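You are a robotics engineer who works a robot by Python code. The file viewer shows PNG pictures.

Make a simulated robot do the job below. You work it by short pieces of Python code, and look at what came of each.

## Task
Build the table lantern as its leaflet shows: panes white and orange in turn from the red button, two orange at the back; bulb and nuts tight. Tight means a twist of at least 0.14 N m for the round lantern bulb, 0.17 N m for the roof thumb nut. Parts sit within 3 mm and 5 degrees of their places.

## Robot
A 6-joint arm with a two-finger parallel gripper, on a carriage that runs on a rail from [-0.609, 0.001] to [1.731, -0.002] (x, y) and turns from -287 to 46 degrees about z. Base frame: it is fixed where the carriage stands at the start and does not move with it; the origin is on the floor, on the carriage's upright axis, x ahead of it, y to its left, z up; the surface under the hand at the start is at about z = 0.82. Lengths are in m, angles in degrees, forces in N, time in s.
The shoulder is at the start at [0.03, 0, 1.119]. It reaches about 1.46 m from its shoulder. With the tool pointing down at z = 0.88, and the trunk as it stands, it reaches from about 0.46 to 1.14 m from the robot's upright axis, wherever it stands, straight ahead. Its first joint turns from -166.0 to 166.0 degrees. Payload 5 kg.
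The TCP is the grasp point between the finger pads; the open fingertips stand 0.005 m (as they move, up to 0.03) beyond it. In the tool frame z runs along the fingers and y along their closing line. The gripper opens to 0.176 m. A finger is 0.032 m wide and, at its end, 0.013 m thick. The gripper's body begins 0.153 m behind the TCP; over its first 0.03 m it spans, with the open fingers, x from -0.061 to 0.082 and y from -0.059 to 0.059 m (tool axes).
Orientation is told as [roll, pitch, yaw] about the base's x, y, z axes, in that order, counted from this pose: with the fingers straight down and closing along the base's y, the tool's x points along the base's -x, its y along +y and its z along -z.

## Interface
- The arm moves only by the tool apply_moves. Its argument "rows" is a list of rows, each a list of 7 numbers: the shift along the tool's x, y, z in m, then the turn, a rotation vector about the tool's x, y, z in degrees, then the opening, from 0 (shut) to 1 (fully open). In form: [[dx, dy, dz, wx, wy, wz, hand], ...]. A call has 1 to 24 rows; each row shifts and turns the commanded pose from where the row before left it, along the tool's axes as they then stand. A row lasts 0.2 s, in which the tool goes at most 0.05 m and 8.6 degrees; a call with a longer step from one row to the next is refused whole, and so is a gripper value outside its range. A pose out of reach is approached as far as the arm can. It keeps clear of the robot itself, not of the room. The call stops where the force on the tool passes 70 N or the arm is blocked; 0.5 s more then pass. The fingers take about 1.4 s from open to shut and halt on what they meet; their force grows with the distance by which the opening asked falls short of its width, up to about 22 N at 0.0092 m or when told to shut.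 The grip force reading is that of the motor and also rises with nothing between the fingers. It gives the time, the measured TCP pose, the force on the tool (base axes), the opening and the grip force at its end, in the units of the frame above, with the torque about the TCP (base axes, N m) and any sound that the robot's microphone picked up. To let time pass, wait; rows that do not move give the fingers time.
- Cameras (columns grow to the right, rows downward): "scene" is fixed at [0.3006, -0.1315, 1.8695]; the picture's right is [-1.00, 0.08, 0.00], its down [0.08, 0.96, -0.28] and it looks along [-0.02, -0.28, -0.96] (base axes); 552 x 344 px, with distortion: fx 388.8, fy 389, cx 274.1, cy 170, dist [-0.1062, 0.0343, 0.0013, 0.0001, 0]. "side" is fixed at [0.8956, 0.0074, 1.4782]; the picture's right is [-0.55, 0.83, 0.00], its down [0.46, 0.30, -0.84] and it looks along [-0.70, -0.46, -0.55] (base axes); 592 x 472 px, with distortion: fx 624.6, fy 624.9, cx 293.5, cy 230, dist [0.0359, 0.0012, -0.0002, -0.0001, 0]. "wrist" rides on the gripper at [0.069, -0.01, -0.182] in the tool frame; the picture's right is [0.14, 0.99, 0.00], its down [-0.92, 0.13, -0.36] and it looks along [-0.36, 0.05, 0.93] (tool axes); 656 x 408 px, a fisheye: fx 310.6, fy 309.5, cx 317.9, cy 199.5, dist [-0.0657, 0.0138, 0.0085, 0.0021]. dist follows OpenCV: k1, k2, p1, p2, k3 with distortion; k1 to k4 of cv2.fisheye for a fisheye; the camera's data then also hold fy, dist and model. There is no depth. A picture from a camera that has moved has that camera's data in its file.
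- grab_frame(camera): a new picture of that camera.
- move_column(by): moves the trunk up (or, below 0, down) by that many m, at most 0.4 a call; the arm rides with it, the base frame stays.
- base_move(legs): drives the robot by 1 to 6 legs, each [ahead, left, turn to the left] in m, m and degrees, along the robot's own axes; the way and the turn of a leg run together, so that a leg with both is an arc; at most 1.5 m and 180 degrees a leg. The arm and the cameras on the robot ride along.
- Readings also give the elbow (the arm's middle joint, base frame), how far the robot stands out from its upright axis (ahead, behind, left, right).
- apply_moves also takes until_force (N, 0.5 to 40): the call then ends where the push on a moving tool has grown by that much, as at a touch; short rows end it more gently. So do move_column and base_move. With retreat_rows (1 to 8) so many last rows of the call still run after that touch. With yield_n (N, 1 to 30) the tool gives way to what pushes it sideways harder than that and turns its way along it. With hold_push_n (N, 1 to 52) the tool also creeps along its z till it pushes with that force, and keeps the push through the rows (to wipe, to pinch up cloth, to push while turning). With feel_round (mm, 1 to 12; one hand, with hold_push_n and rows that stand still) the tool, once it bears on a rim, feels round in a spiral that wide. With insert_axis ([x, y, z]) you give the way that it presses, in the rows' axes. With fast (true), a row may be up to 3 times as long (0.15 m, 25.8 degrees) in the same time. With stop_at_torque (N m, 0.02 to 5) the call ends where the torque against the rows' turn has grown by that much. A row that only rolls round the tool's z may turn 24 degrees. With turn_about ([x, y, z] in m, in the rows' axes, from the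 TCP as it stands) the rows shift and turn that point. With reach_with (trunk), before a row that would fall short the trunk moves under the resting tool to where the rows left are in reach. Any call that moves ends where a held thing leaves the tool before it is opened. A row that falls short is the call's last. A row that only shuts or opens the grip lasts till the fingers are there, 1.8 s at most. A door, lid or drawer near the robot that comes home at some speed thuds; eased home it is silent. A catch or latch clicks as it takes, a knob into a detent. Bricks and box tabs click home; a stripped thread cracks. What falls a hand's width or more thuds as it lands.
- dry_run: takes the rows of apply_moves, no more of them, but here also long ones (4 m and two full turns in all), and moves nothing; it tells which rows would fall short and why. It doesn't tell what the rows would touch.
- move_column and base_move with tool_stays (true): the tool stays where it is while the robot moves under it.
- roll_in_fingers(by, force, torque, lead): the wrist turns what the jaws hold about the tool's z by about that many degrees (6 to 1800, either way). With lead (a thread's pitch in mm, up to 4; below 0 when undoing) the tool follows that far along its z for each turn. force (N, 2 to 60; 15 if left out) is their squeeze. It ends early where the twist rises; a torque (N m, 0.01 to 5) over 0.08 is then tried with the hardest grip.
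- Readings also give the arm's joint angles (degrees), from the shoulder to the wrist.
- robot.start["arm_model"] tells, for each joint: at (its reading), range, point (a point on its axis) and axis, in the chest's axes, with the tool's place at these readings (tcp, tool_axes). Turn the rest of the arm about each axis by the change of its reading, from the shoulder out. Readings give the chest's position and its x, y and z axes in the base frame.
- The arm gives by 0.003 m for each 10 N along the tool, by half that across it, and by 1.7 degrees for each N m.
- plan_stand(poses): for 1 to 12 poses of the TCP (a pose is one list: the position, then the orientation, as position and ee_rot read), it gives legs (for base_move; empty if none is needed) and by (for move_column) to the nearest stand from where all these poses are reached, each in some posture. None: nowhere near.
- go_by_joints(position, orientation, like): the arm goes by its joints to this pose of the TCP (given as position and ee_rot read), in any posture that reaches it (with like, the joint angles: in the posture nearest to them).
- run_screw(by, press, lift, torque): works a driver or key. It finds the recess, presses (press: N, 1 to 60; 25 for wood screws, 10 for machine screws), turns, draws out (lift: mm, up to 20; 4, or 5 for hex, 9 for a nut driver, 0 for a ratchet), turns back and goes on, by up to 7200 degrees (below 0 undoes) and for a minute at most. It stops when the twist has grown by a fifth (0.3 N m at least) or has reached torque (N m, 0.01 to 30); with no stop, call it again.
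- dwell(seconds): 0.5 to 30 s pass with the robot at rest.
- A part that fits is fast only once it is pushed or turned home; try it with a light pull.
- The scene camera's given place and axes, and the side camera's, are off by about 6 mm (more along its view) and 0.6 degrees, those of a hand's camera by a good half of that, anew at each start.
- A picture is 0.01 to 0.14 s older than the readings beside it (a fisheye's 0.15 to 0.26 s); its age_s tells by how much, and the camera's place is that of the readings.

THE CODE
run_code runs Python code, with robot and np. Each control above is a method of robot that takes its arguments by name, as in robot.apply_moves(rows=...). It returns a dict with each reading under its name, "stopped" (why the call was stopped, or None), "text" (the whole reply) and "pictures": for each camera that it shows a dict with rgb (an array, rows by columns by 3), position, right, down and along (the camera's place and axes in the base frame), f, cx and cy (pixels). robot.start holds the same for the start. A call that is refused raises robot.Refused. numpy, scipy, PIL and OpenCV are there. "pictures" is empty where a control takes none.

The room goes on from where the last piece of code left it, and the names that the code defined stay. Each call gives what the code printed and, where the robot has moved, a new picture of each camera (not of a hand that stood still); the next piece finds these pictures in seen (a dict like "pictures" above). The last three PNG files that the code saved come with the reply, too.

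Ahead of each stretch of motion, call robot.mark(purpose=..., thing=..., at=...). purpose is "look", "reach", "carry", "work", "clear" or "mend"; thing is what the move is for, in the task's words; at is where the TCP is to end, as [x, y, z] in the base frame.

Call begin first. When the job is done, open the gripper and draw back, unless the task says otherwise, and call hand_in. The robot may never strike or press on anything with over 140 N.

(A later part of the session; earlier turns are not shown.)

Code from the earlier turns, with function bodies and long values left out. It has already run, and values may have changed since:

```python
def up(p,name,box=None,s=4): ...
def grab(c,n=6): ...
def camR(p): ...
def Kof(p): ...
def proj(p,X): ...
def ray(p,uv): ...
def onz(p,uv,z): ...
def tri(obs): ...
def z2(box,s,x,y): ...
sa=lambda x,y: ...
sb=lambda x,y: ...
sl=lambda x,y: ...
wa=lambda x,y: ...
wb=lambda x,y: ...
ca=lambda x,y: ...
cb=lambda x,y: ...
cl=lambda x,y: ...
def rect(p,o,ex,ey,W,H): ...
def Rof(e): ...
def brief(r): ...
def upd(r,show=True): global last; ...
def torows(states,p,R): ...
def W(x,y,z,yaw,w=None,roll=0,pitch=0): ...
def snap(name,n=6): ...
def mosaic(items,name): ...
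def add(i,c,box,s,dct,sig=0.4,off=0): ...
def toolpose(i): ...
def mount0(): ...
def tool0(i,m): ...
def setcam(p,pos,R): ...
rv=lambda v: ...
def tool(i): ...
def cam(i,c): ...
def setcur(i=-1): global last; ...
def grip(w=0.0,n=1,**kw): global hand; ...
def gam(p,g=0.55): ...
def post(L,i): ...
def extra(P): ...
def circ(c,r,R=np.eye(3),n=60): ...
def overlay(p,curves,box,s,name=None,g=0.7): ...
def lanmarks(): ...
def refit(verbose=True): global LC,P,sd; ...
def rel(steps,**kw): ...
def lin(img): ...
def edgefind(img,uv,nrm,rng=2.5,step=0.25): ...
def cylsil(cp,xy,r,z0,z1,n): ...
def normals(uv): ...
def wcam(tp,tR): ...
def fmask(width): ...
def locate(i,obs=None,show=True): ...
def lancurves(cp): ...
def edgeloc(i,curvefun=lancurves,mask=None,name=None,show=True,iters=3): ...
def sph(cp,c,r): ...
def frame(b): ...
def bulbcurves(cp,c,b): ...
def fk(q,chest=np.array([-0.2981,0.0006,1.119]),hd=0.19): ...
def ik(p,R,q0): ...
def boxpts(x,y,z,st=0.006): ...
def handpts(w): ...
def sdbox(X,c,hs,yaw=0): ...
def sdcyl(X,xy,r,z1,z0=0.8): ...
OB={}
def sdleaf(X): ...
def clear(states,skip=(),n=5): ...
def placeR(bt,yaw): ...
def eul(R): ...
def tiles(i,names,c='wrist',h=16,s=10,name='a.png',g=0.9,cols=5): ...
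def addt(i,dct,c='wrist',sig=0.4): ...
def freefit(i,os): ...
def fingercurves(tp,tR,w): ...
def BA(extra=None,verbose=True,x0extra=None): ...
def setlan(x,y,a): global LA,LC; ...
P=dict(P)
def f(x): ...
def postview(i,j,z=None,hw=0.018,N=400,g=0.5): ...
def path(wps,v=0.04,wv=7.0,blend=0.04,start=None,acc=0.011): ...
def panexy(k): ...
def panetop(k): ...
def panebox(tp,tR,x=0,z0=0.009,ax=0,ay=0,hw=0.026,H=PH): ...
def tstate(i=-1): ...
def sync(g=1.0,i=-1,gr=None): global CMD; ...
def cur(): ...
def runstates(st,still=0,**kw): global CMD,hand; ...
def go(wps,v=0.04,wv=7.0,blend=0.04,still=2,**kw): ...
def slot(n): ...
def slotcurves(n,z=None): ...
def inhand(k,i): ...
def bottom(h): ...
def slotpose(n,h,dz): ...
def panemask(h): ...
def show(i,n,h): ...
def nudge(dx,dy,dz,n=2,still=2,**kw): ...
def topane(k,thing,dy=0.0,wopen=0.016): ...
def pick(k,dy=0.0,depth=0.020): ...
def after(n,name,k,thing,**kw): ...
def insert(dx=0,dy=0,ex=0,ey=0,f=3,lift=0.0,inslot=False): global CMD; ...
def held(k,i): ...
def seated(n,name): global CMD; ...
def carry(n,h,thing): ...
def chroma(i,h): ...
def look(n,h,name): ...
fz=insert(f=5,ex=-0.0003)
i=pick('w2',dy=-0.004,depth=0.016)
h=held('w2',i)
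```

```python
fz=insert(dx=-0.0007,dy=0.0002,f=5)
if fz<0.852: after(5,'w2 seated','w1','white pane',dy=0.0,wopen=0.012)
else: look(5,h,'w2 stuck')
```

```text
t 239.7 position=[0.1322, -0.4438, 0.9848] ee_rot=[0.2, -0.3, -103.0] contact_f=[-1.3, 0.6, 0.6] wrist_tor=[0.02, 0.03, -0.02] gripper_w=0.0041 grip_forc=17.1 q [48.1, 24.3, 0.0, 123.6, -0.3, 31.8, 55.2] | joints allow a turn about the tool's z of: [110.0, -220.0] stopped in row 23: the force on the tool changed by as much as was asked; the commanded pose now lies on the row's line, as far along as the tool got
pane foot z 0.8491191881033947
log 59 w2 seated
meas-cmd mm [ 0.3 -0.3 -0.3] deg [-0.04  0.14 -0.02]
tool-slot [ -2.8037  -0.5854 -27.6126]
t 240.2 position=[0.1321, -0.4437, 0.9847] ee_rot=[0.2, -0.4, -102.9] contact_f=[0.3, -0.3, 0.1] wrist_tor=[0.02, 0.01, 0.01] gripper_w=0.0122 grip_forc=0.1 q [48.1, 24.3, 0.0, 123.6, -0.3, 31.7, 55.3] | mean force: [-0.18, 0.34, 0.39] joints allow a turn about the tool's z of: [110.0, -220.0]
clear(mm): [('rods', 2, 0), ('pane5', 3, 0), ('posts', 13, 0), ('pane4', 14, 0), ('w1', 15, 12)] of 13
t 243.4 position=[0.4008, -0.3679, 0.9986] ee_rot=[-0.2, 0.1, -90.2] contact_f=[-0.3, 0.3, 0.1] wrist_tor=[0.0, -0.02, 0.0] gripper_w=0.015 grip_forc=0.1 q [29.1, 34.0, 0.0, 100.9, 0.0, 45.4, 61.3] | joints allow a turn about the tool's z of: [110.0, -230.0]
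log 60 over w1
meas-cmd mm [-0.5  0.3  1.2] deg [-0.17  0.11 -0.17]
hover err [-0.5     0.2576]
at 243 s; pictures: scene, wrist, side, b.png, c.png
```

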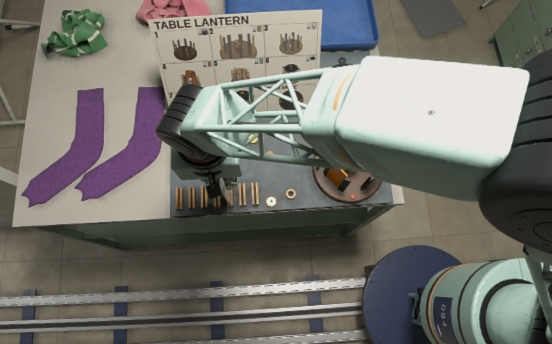

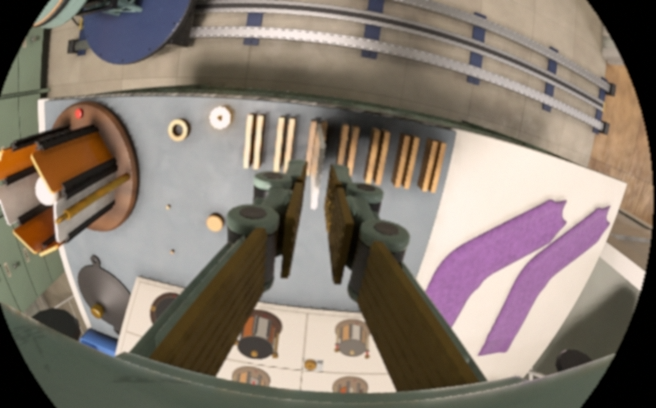

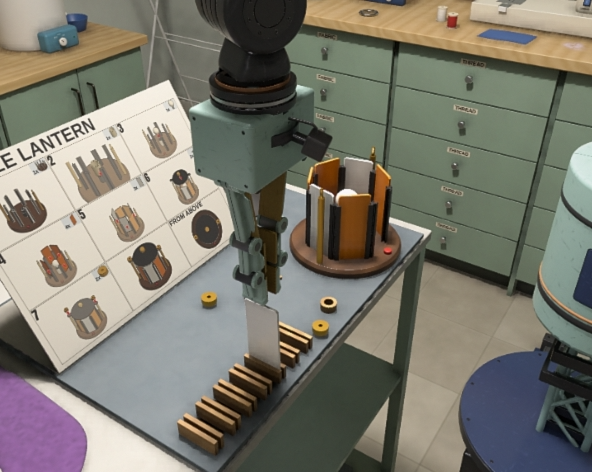

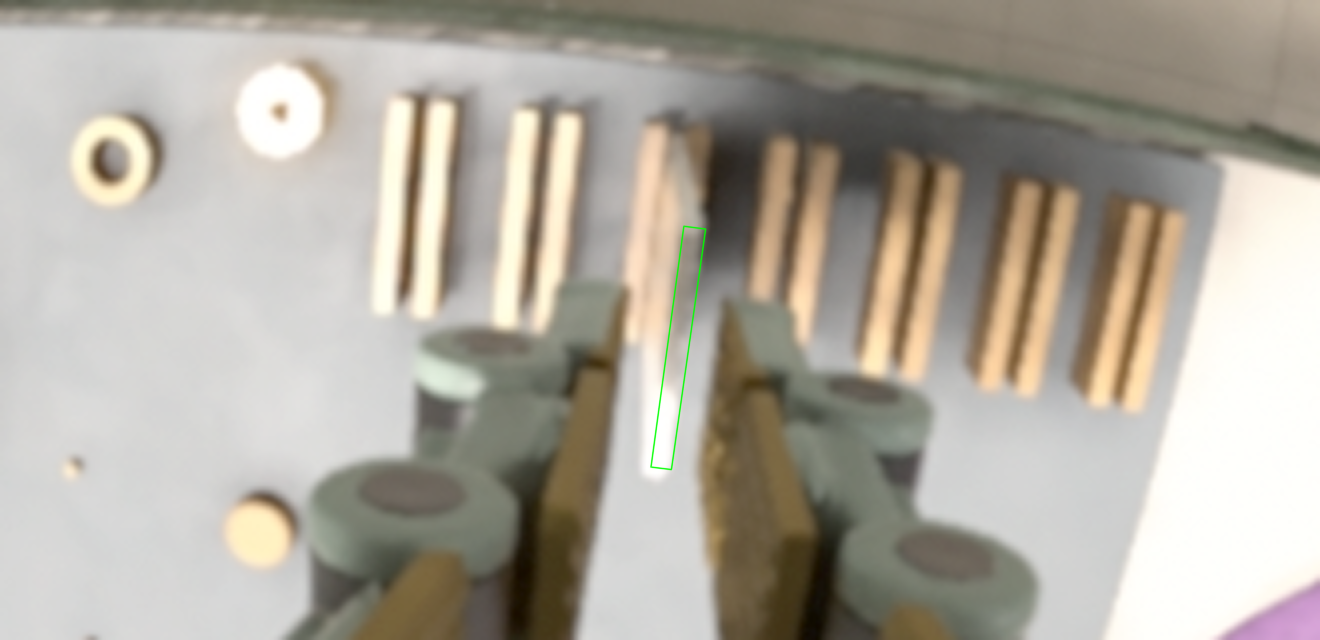

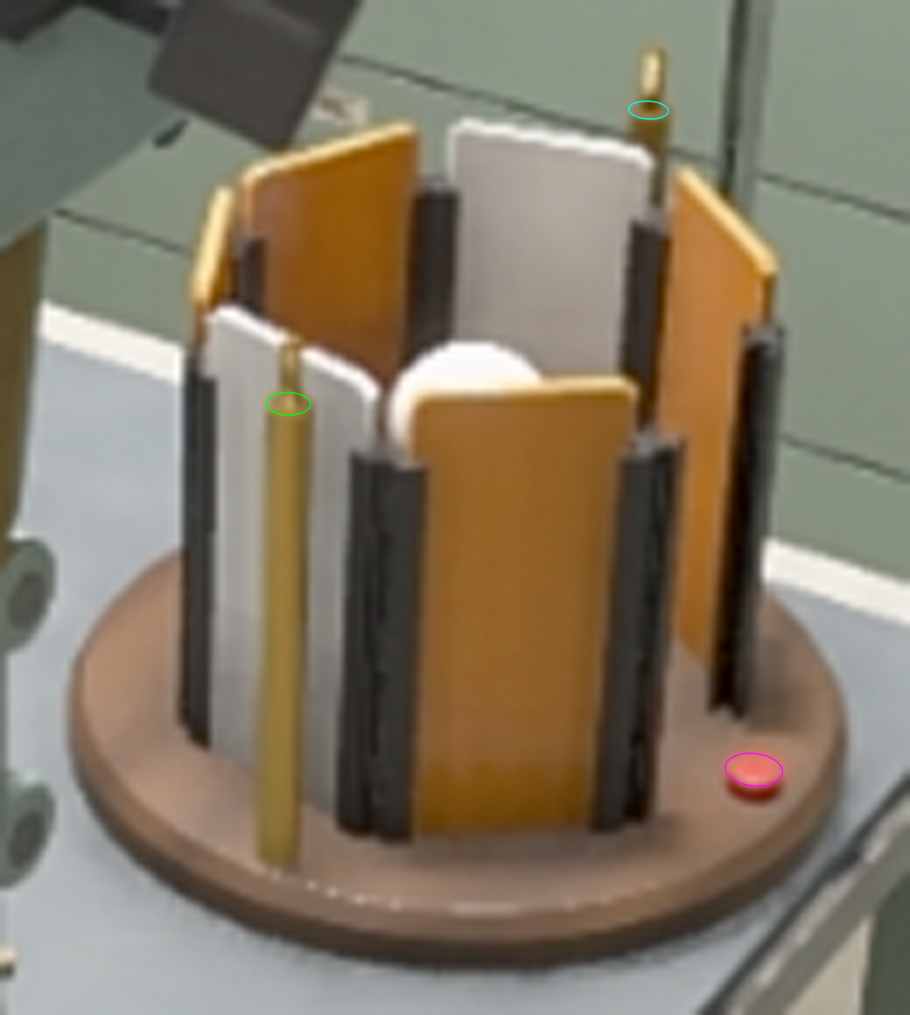

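```python
i=pick('w1',dy=0.0,depth=0.018); h=held('w1',i); carry(0,h,'white pane'); look(0,h,'w1 hover')
```

```text
t 244.7 position=[0.4025, -0.3698, 0.9656] ee_rot=[-0.2, 0.2, -90.2] contact_f=[-0.3, -0.3, 0.1] wrist_tor=[0.02, 0.01, 0.0] gripper_w=0.015 grip_forc=0.1 q [29.1, 36.0, 0.0, 102.0, 0.0, 42.3, 61.3] | joints allow a turn about the tool's z of: [110.0, -230.0]
t 245.6 position=[0.4021, -0.3698, 0.9657] ee_rot=[0.0, 0.1, -89.9] contact_f=[-1.1, 0.5, 0.9] wrist_tor=[-0.03, 0.05, 0.01] gripper_w=0.0043 grip_forc=17.7 q [29.1, 35.9, 0.0, 102.1, 0.1, 42.1, 60.9] | mean force: [-0.35, -0.06, 0.41] joints allow a turn about the tool's z of: [110.0, -230.0]
log 61 grip w1
meas-cmd mm [ 1.2 -1.6  1.5] deg [-0.08  0.1   0.09]
{'x': np.float64(0.0016077080624160211), 'z0': np.float64(0.011177729361299925), 'ax': 0.25, 'ay': np.float64(0.09718751675495406)}
t 250.2 position=[0.0716, -0.3636, 1.1248] ee_rot=[0.2, -0.3, -0.3] contact_f=[0.4, -1.1, -1.0] wrist_tor=[0.05, -0.01, 0.03] gripper_w=0.0043 grip_forc=17.3 q [47.4, 7.7, 0.0, 127.1, 0.4, 45.2, -47.3] | joints allow a turn about the tool's z of: [220.0, -120.0]
log 62 mid
meas-cmd mm [-0.2 -1.  -0.5] deg [-0.02 -0.14 -0.2 ]
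t 251.7 position=[0.0728, -0.3622, 1.0965] ee_rot=[0.2, -0.4, -0.4] contact_f=[0.2, 0.0, 0.9] wrist_tor=[-0.03, 0.02, -0.01] gripper_w=0.0043 grip_forc=17.7 q [47.3, 9.5, 0.0, 129.0, 0.5, 41.5, -47.2] | mean force: [0.34, -0.65, -0.2] joints allow a turn about the tool's z of: [220.0, -120.0]
log 63 w1 hover
bottom-slot in tool axes mm [-0.55 -0.42 -5.21] yaw err -0.21 meas-cmd [ 0.52 -0.3   0.22 -0.06 -0.21 -0.21]
at 252 s; pictures: scene, wrist, side, a.png, b.png, c.png
```

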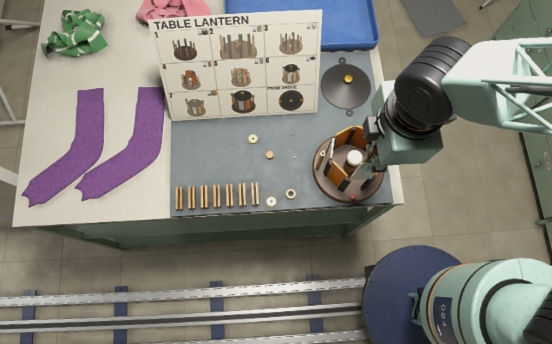

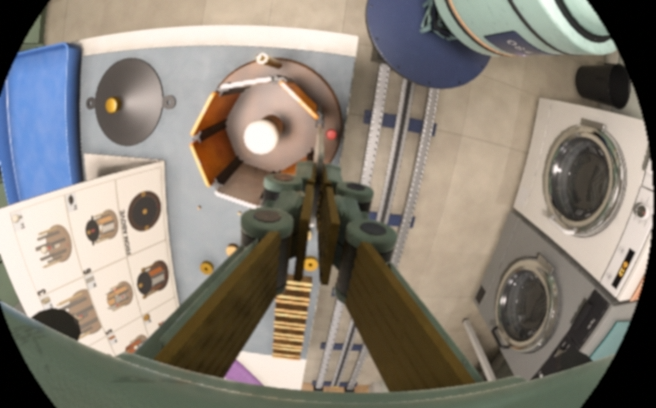

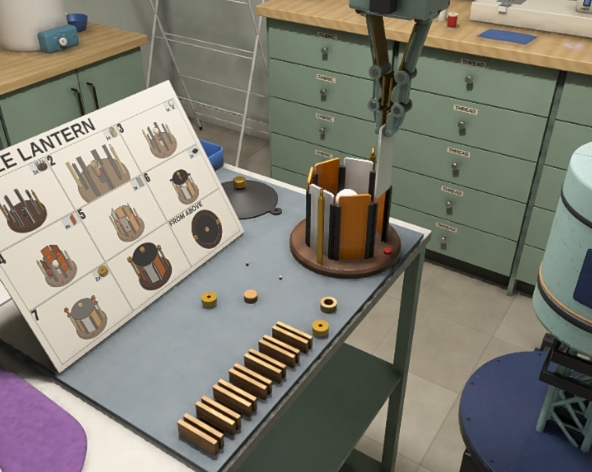

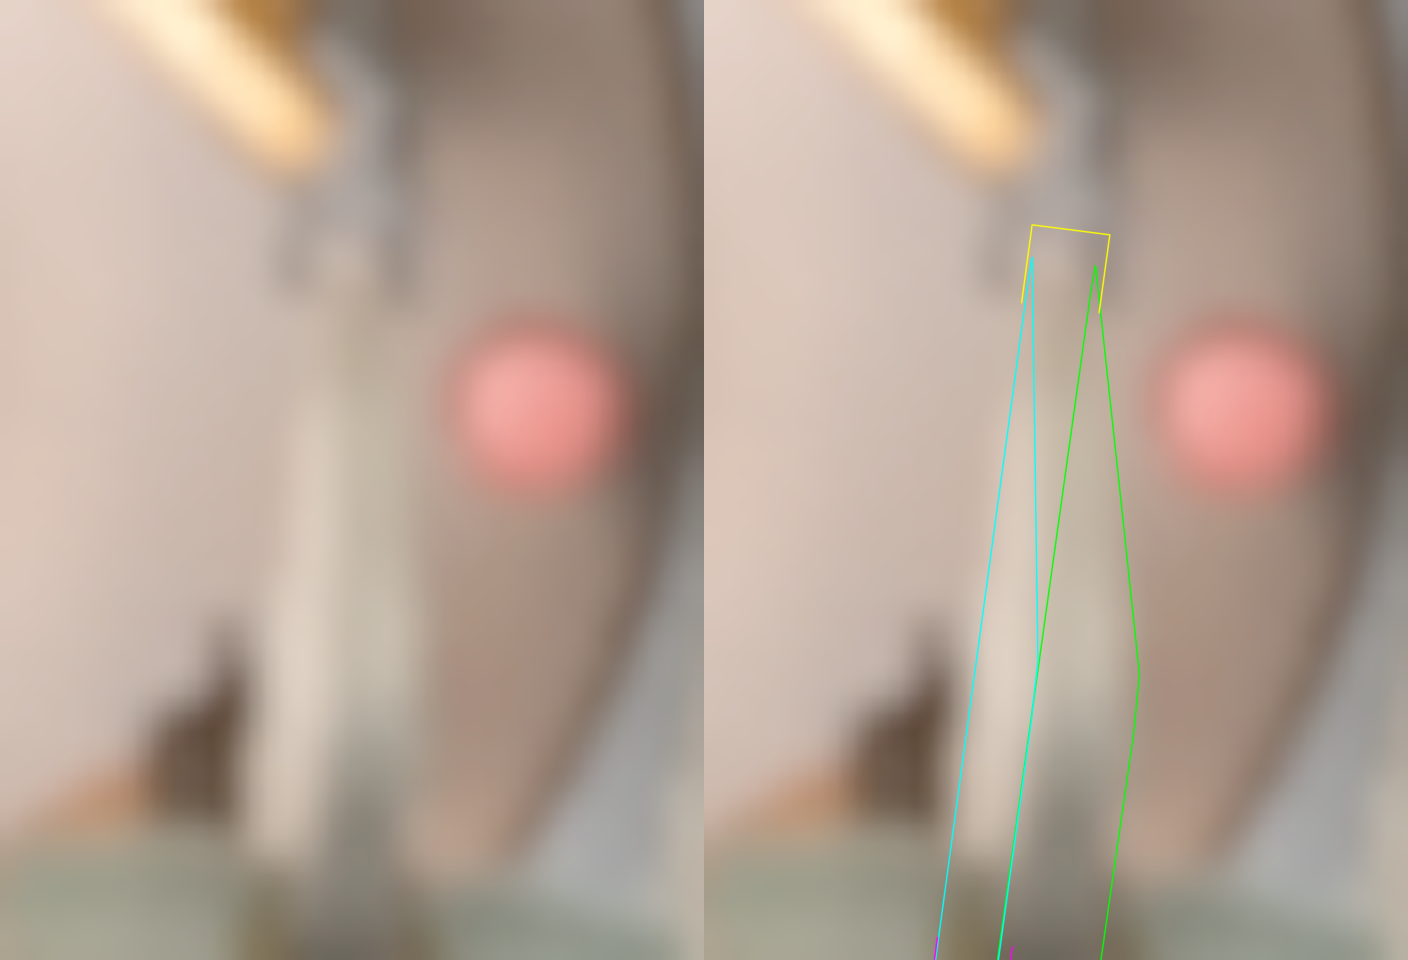

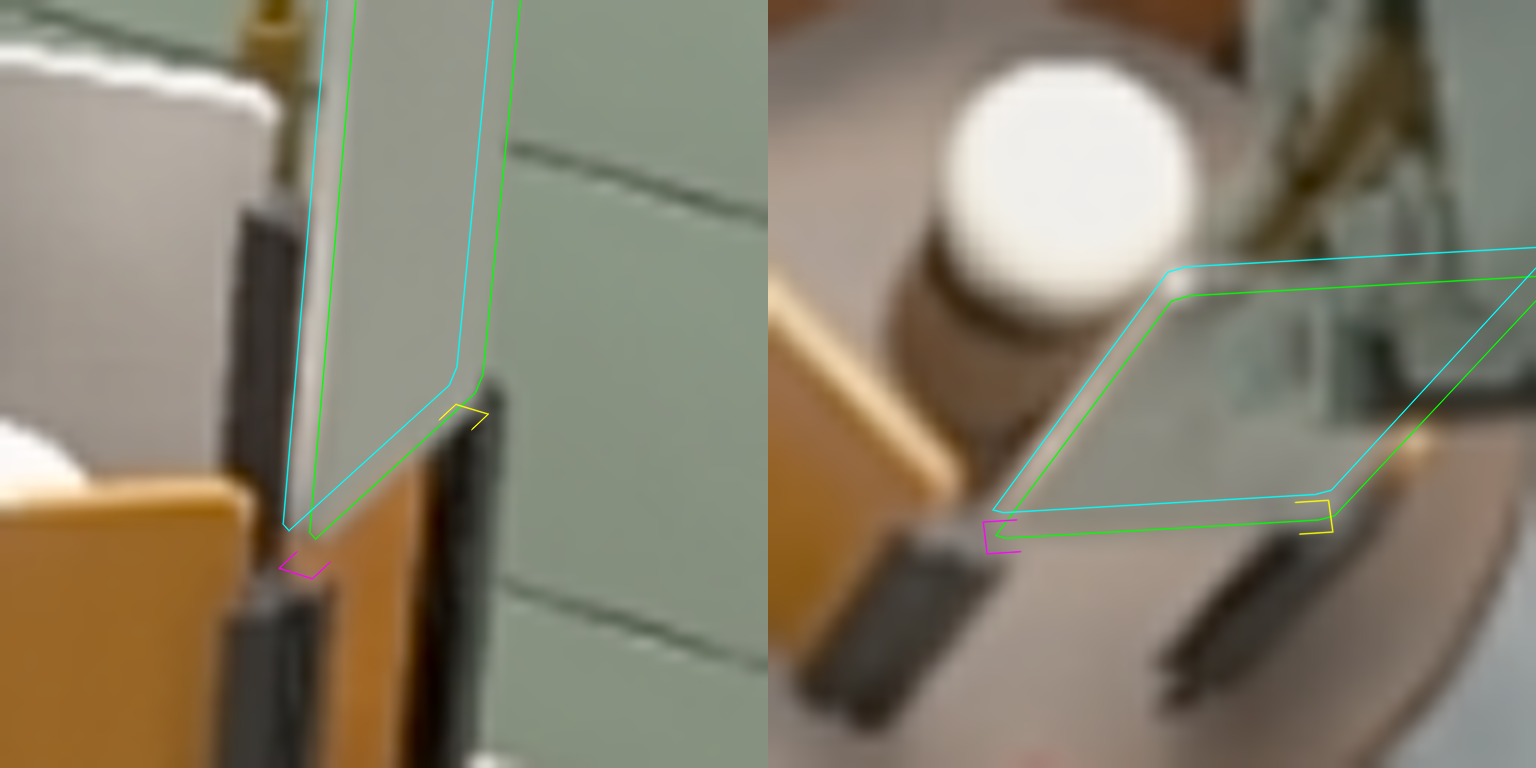

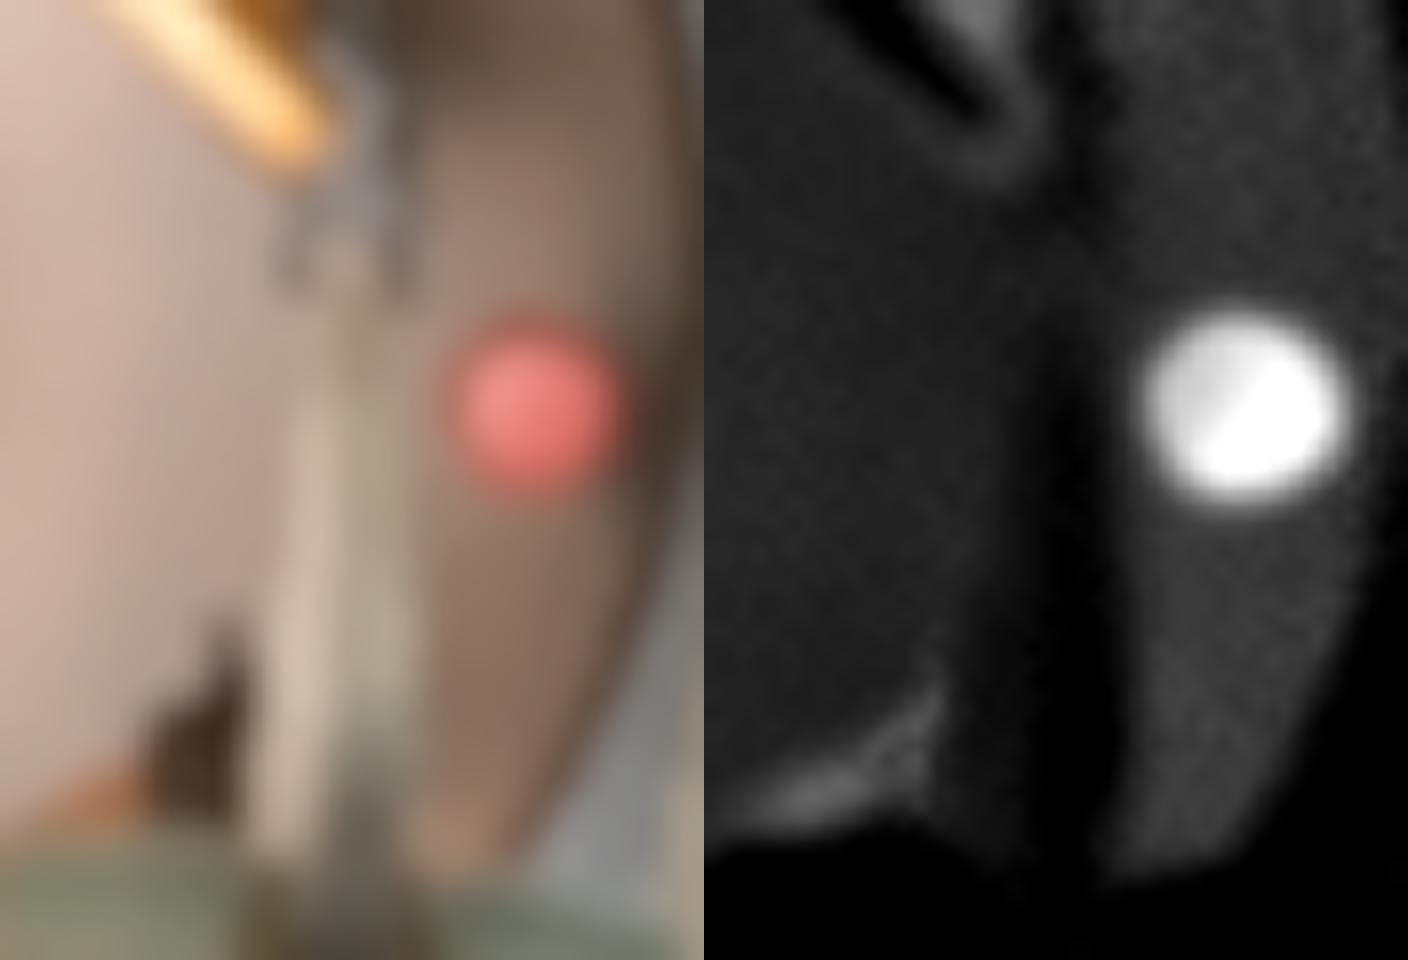

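```python
import cv2
from PIL import Image
p=cam(63,'wrist'); print(p.keys())
```

```text
dict_keys(['position', 'right', 'down', 'along', 'f', 'cx', 'cy', 'fy', 'dist', 'model', 'age_s', 'rgb'])
at 252 s; pictures: none, as the robot has not moved
```

```python
def chroma(i,h):
    tp,tR=tool(i); w=cam(i,'wrist'); u,v=np.round(proj(w,tp+tR@(bottom(h)+[0.026,0,0]))[0]).astype(int)
    a=w['rgb'][v-16:v+44,u-22:u+22].astype(float); ch=(a[...,0]*0.5+a[...,2]*0.5-a[...,1])/(a.sum(2)+30); L=a.sum(2)
    out=[]
    for c in (L,ch):
        lo,hi=np.percentile(c[12:30,15:26],[1,99]); g=np.clip((c-lo)/(hi-lo),0,1)*255
        out.append(cv2.resize(g.astype(np.uint8),None,fx=16,fy=16,interpolation=cv2.INTER_CUBIC))
    Image.fromarray(np.hstack(out)).save('c.png')
chroma(63,h)
```

```text
at 252 s; pictures: c.png
```

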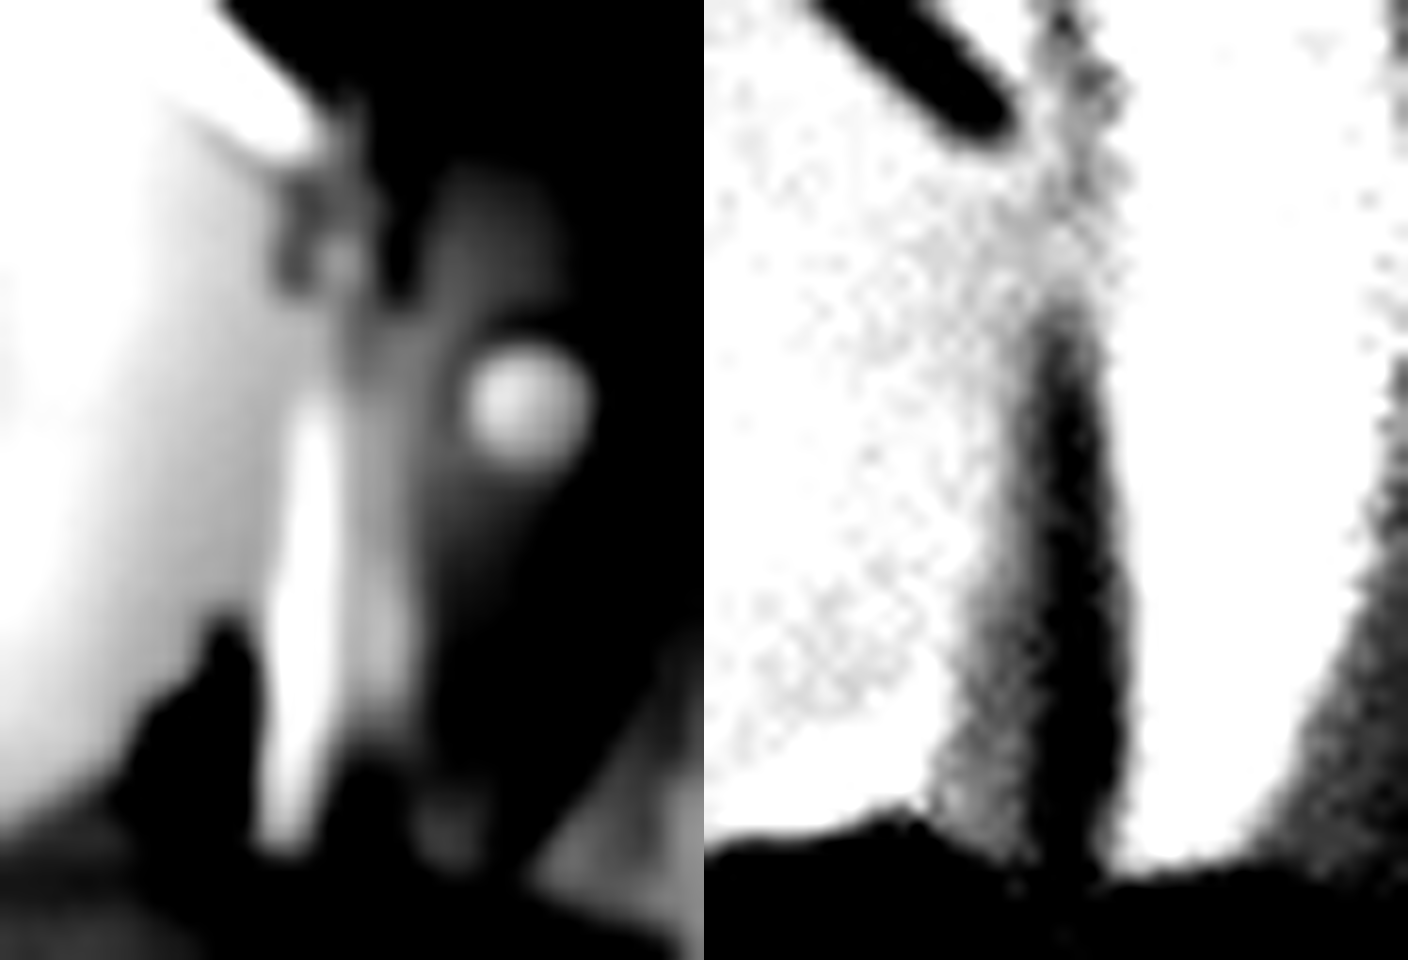

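```python
nudge(0.0013,-0.0003,0.002,still=3); look(0,h,'w1 hover2')
```

```text
t 252.8 position=[0.0701, -0.3618, 1.0955] ee_rot=[0.2, -0.4, -0.4] contact_f=[0.1, 0.4, 0.2] wrist_tor=[-0.04, -0.01, 0.01] gripper_w=0.0043 grip_forc=18.0 q [47.4, 9.6, 0.0, 129.1, 0.5, 41.3, -47.4] | mean force: [0.39, -0.12, -0.3] joints allow a turn about the tool's z of: [220.0, -120.0]
log 64 w1 hover2
bottom-slot in tool axes mm [ 1.17  0.3  -3.63] yaw err -0.23 meas-cmd [ 0.06  0.61  0.64 -0.01 -0.23 -0.23]
at 253 s; pictures: scene, wrist, side, a.png, b.png, c.png
```

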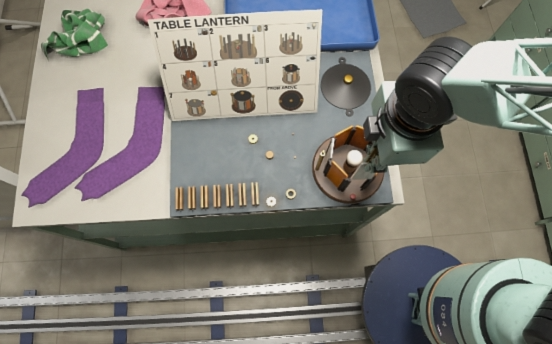

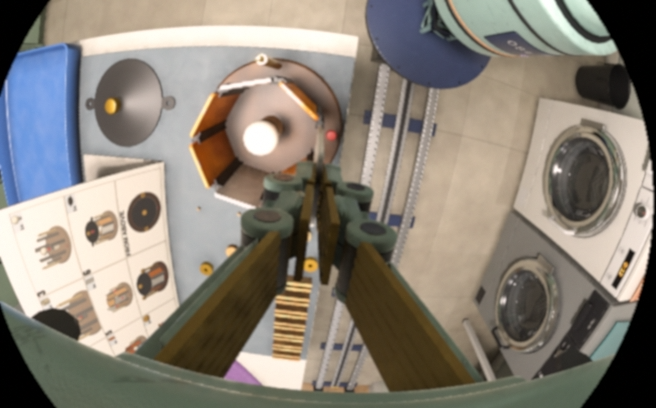

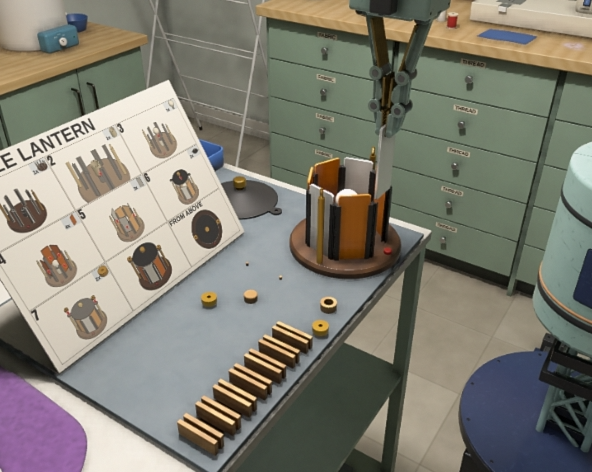

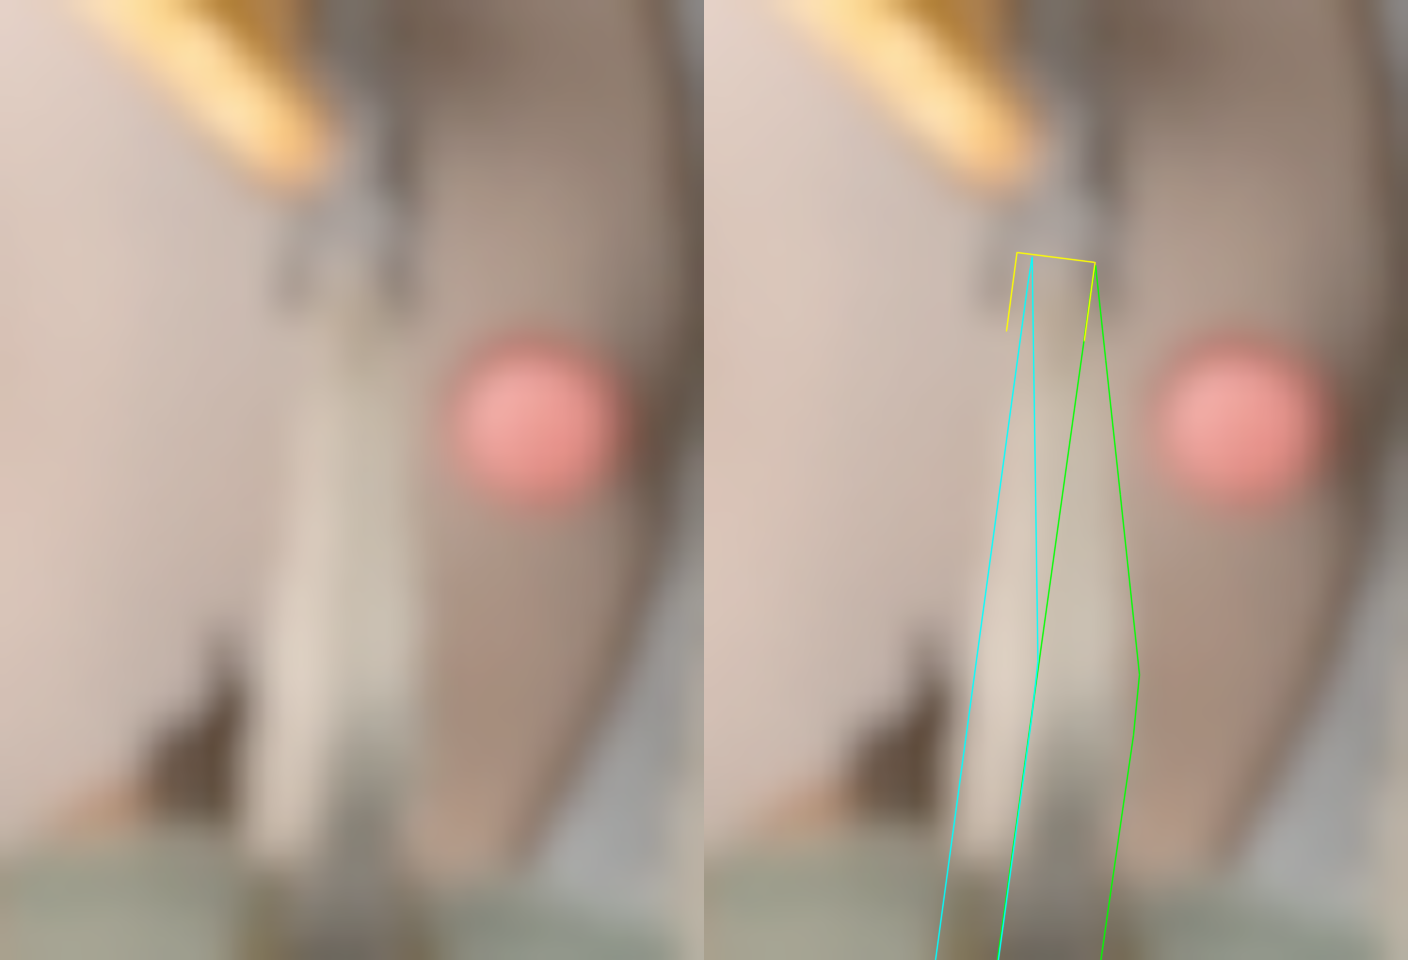

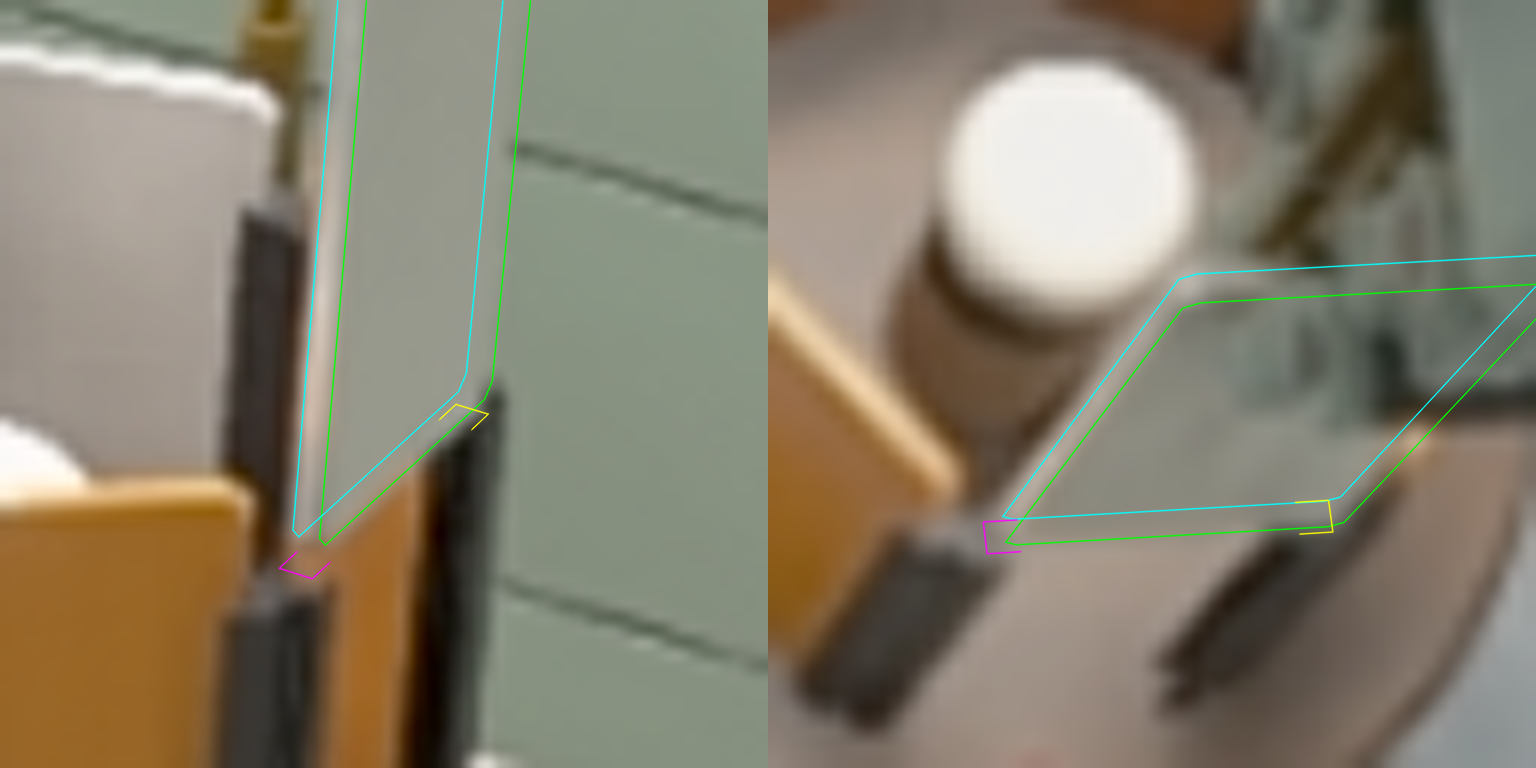

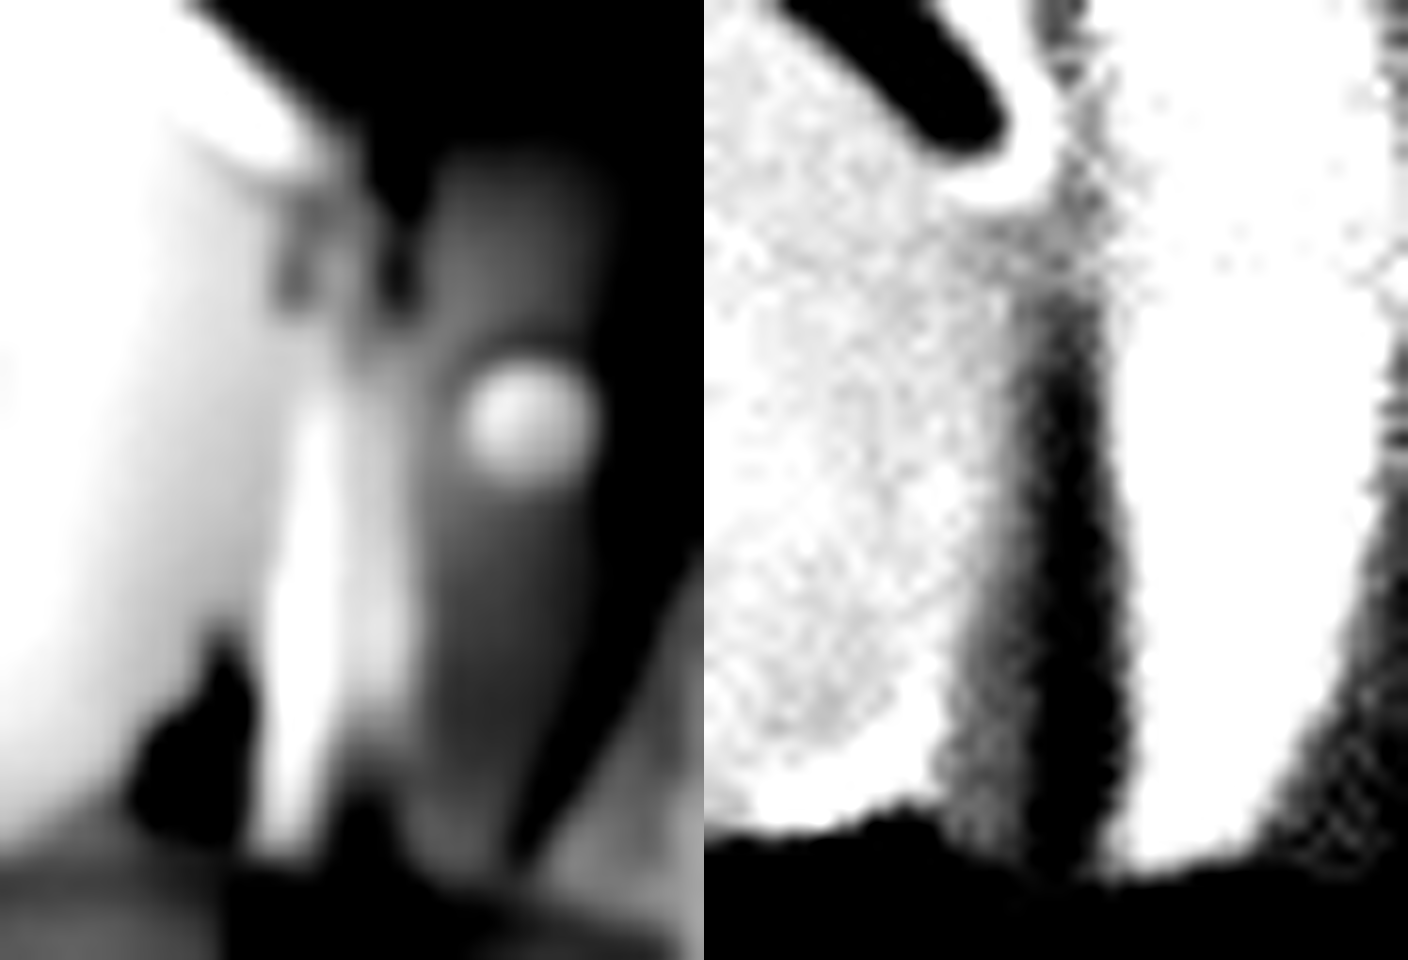

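```python
fz=insert(dx=0.0003,dy=-0.0005,f=5)
if fz<0.852:
    i=seated(0,'w1 seated'); overlay(cam(i,'side'),lanmarks()[:3],(280,140,410,285),7,'c.png');
else: look(0,h,'w1 stuck')
```

```text
t 258.9 position=[0.0696, -0.3626, 0.9838] ee_rot=[0.2, -0.3, -0.4] contact_f=[-0.1, 0.3, 0.0] wrist_tor=[-0.02, -0.02, 0.03] gripper_w=0.0043 grip_forc=17.8 q [47.4, 18.7, 0.0, 135.3, 0.7, 26.0, -47.6] | joints allow a turn about the tool's z of: [220.0, -120.0] stopped in row 23: the force on the tool changed by as much as was asked; the commanded pose now lies on the row's line, as far along as the tool got
pane foot z 0.8491262652751252
log 65 w1 seated
meas-cmd mm [0.  0.4 0.6] deg [-0.01 -0.18 -0.19]
tool-slot [  0.5046  -0.4364 -26.579 ]
at 259 s; pictures: scene, wrist, side, c.png
```

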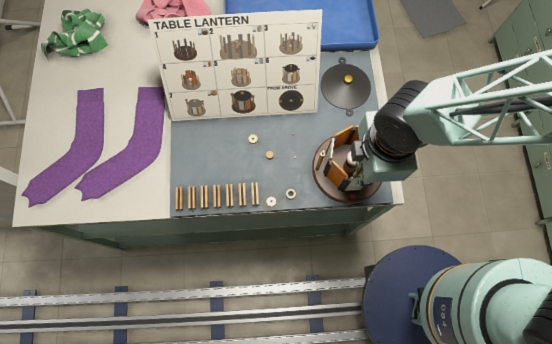

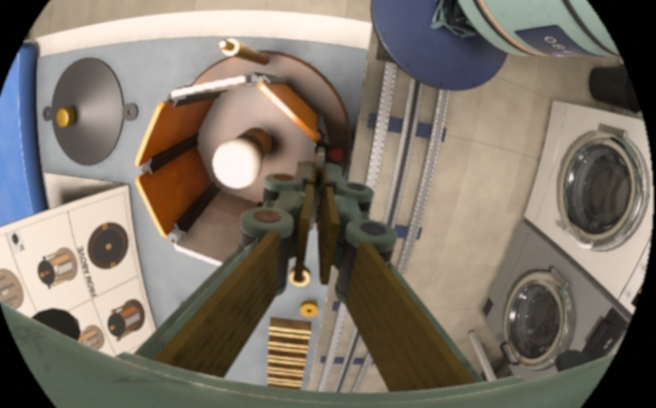

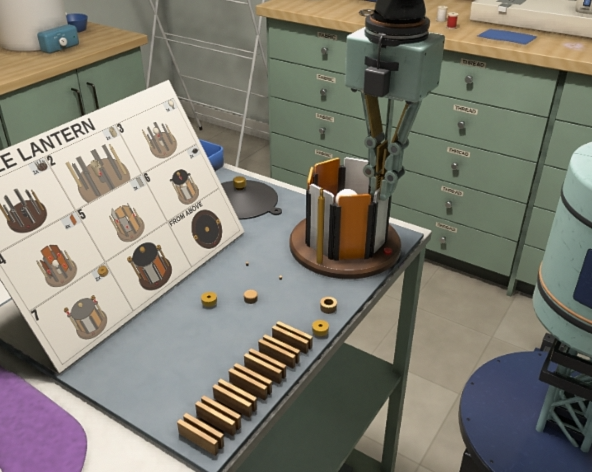

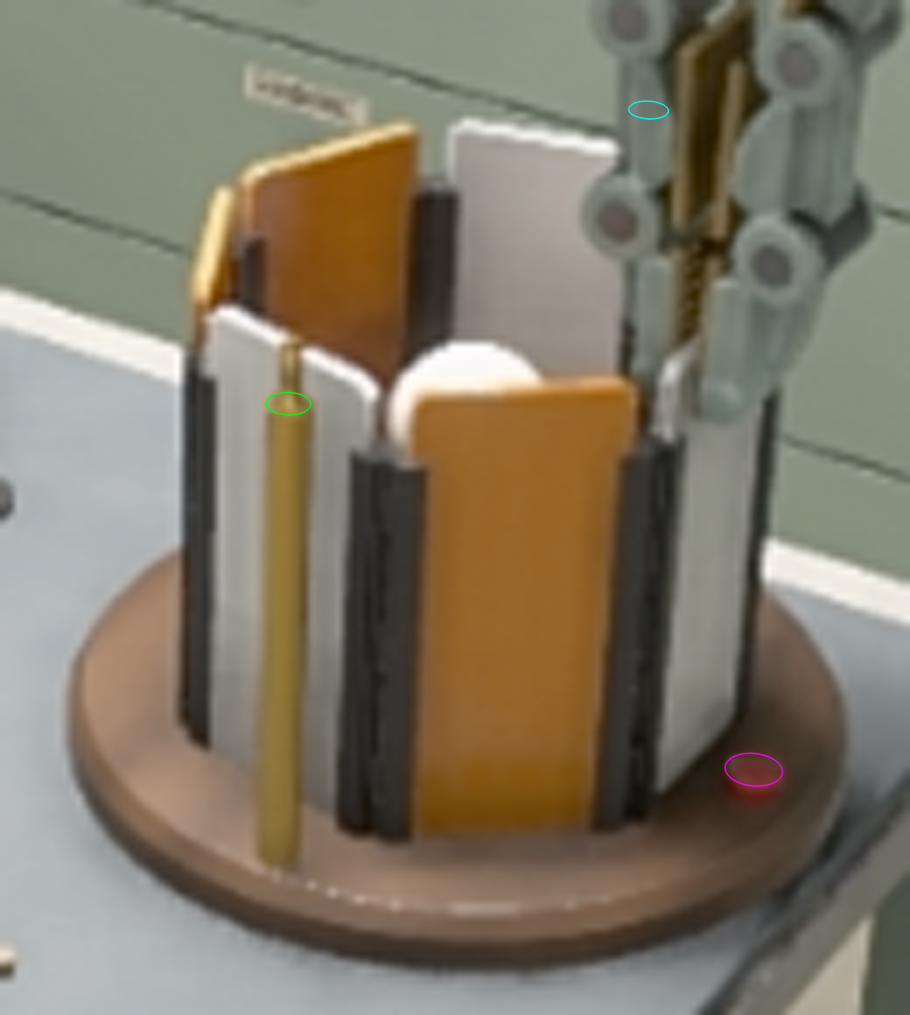

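```python
print(list(OB)); print({k:np.round(v,4) for k,v in P.items()})
K=np.array([0.0449,-0.6828,0.877]); E1=np.array([0.0457,-0.5937,0.835]); E2=np.array([0.0447,-0.7705,0.835])
```

```text
['racko1', 'racko2', 'racko3', 'racko4', 'rackw1', 'rackw2', 'rackw3', 'mat', 'ring', 'nutA', 'nutB', 'peg', 'posts', 'rods', 'leaf', 'bulb', 'pane6', 'pane3', 'pane4', 'pane1', 'pane2', 'pane5', 'pane0']
{'scene': array([-0.0019, -0.0012, -0.0051,  0.0029,  0.0035,  0.0125]), 'side': array([-0.0002, -0.002 , -0.0014,  0.002 , -0.0043, -0.0042]), 'wrist': array([-0.0002,  0.0019,  0.0062,  0.0017, -0.0039,  0.0049]), 'fing': array([0.0157, 0.0003]), 't0': array([ 0.0001,  0.0014,  0.0008,  0.0005, -0.0003,  0.0002]), 't1': array([ 0.0006,  0.0011, -0.0005, -0.0047,  0.0086,  0.0044]), 't2': array([ 0.0001,  0.    , -0.0001, -0.0004,  0.0001,  0.0005]), 't3': array([-0.0002,  0.0003, -0.0003,  0.0001, -0.0067,  0.0006]), 't4': array([ 0.0004,  0.0006,  0.0014, -0.0008, -0.0001,  0.0005]), 't5': array([ 0.0002, -0.0002,  0.    ,  0.0004,  0.0001, -0.0006]), 't10': array([ 0.0007, -0.0002,  0.0029,  0.0035,  0.0013,  0.002 ]), 't14': array([ 0.0001, -0.0003,  0.0002, -0.0002,  0.0002, -0.0005]), 't15': array([ 0.    , -0.0005, -0.001 ,  0.0003,  0.0003, -0.0002]), 't17': array([-0.0007, -0.0003, -0.0004,  0.0006, -0.0003, -0.001 ]), 'L0': array([0.0037, 0.0004]), 'L1': array([ 0.0285, -0.    ]), 'L3': array([0.0275, 0.    ]), 'L17': array([ 0.029 , -0.0002]), 'bulb': array([ 0.3043, -0.4516,  0.8795]), 'ear1': array([ 0.0457, -0.5937,  0.835 ]), 'ear2': array([ 0.0447, -0.7705,  0.8329]), 'knob': array([ 0.0449, -0.6828,  0.8774]), 'lk': array([ 0.2158, -0.6233,  0.8751]), 'matc': array([-0.0441, -0.3236,  0.8282]), 'nutA': array([ 0.3292, -0.5273,  0.8445]), 'nutB': array([ 0.2893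, -0.3451,  0.8445]), 'o1a': array([ 0.539 , -0.3933,  0.9537]), 'o1b': array([ 0.5388, -0.3433,  0.9539]), 'o2a': array([ 0.5051, -0.393 ,  0.9537]), 'o2b': array([ 0.5047, -0.3432,  0.9539]), 'o3a': array([ 0.471 , -0.3932,  0.9538]), 'o3b': array([ 0.4708, -0.3432,  0.9539]), 'o4a': array([ 0.4369, -0.3933,  0.9538]), 'o4b': array([ 0.437 , -0.3431,  0.9538]), 'p0': array([ 0.1005, -0.3648,  0.9558]), 'p1': array([ 0.1382, -0.4117,  0.9557]), 'p2': array([ 0.1247, -0.4702,  0.9557]), 'p3': array([ 0.0707, -0.4956,  0.9557]), 'p4': array([ 0.017 , -0.4698,  0.9557]), 'p5': array([ 0.0037, -0.4117,  0.9558]), 'p6': array([ 0.0413, -0.365 ,  0.9557]), 'peg': array([ 0.2854, -0.4784,  0.8408]), 'pin': array([ 0.2154, -0.468 ,  0.8361]), 'pin2': array([ 0.2149, -0.5383,  0.8356]), 'red': array([ 0.0708, -0.3432,  0.8533]), 'ring': array([ 0.2354, -0.3631,  0.8432]), 'rod1sh': array([ 0.1588, -0.4272,  0.9741]), 'rod1tip': array([ 0.1588, -0.4272,  0.9921]), 'rod2sh': array([-0.0167, -0.4268,  0.974 ]), 'rod2tip': array([-0.017 , -0.4268,  0.992 ]), 'sleeve': array([ 0.5294, -0.4285,  0.8728]), 'sock': array([ 0.0708, -0.427 ,  0.8916]), 'w1a': array([ 0.403 , -0.3932,  0.9537]), 'w1b': array([ 0.403 , -0.3431,  0.9537]), 'w2a': array([ 0.3688, -0.3933,  0.9537]), 'w2b': array([ 0.369 , -0.3431,  0.9537]), 'w3a': array([ 0.3349, -0.3933,  0.9536]), 'w3b': array([ 0.335 , -0.3432,  0.9536]), 'lan': array([ 0.0706, -0.4279, -0.0004,  0.0689,  0.9557,  0.0878])}
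at 259 s; pictures: none, as the robot has not moved
```

```python
cs=[circ(K,0.0135),circ(K-[0,0,0.018],0.0135),circ(E1,0.004),circ(E2,0.004),circ([K[0],K[1],0.835],0.075),circ(E1,0.012),circ(E2,0.012)]
ims=[]
for i,c,hw,s in [(64,'wrist',55,7),(65,'wrist',55,7)]:
    p=cam(i,c); u,v=np.round(proj(p,K-[0,0,0.035])[0]).astype(int); ims.append(overlay(p,cs,(u-hw,v-hw,u+hw,v+hw),s))
Image.fromarray(np.hstack(ims)).save('a.png')
ims=[]
for i,c,hw,s in [(64,'side',48,8),(64,'scene',38,10)]:
    p=cam(i,c); u,v=np.round(proj(p,K-[0,0,0.035])[0]).astype(int); ims.append(overlay(p,cs,(u-hw,v-hw,u+hw,v+hw),s)[:760])
Image.fromarray(np.hstack(ims)).save('b.png')
c=cur()
wp=[W(c[0],c[1],1.01,c[5],0.016),W(c[0],c[1],1.075,c[5],0.016),W(K[0],K[1],1.06,0,0.045),W(K[0],K[1],0.877+0.029+0.02,0,0.045)]
kw=dict(v=[0.015,0.03,0.04,0.025],blend=[0.005,0.03,0.06]); st=path(wp,**kw); clear(st); clear([W(K[0],K[1],0.89,0,0.045)])
```

```text
clear(mm): [('pane0', 1, 0), ('posts', 12, 0), ('pane1', 16, 0), ('pane6', 17, 0), ('leaf', 29, 17)] of 18
clear(mm): [('leaf', 12, 0), ('mat', 31, 0), ('posts', 124, 0), ('pane3', 130, 0), ('pane4', 131, 0)] of 1
at 259 s; pictures: a.png, b.png
```

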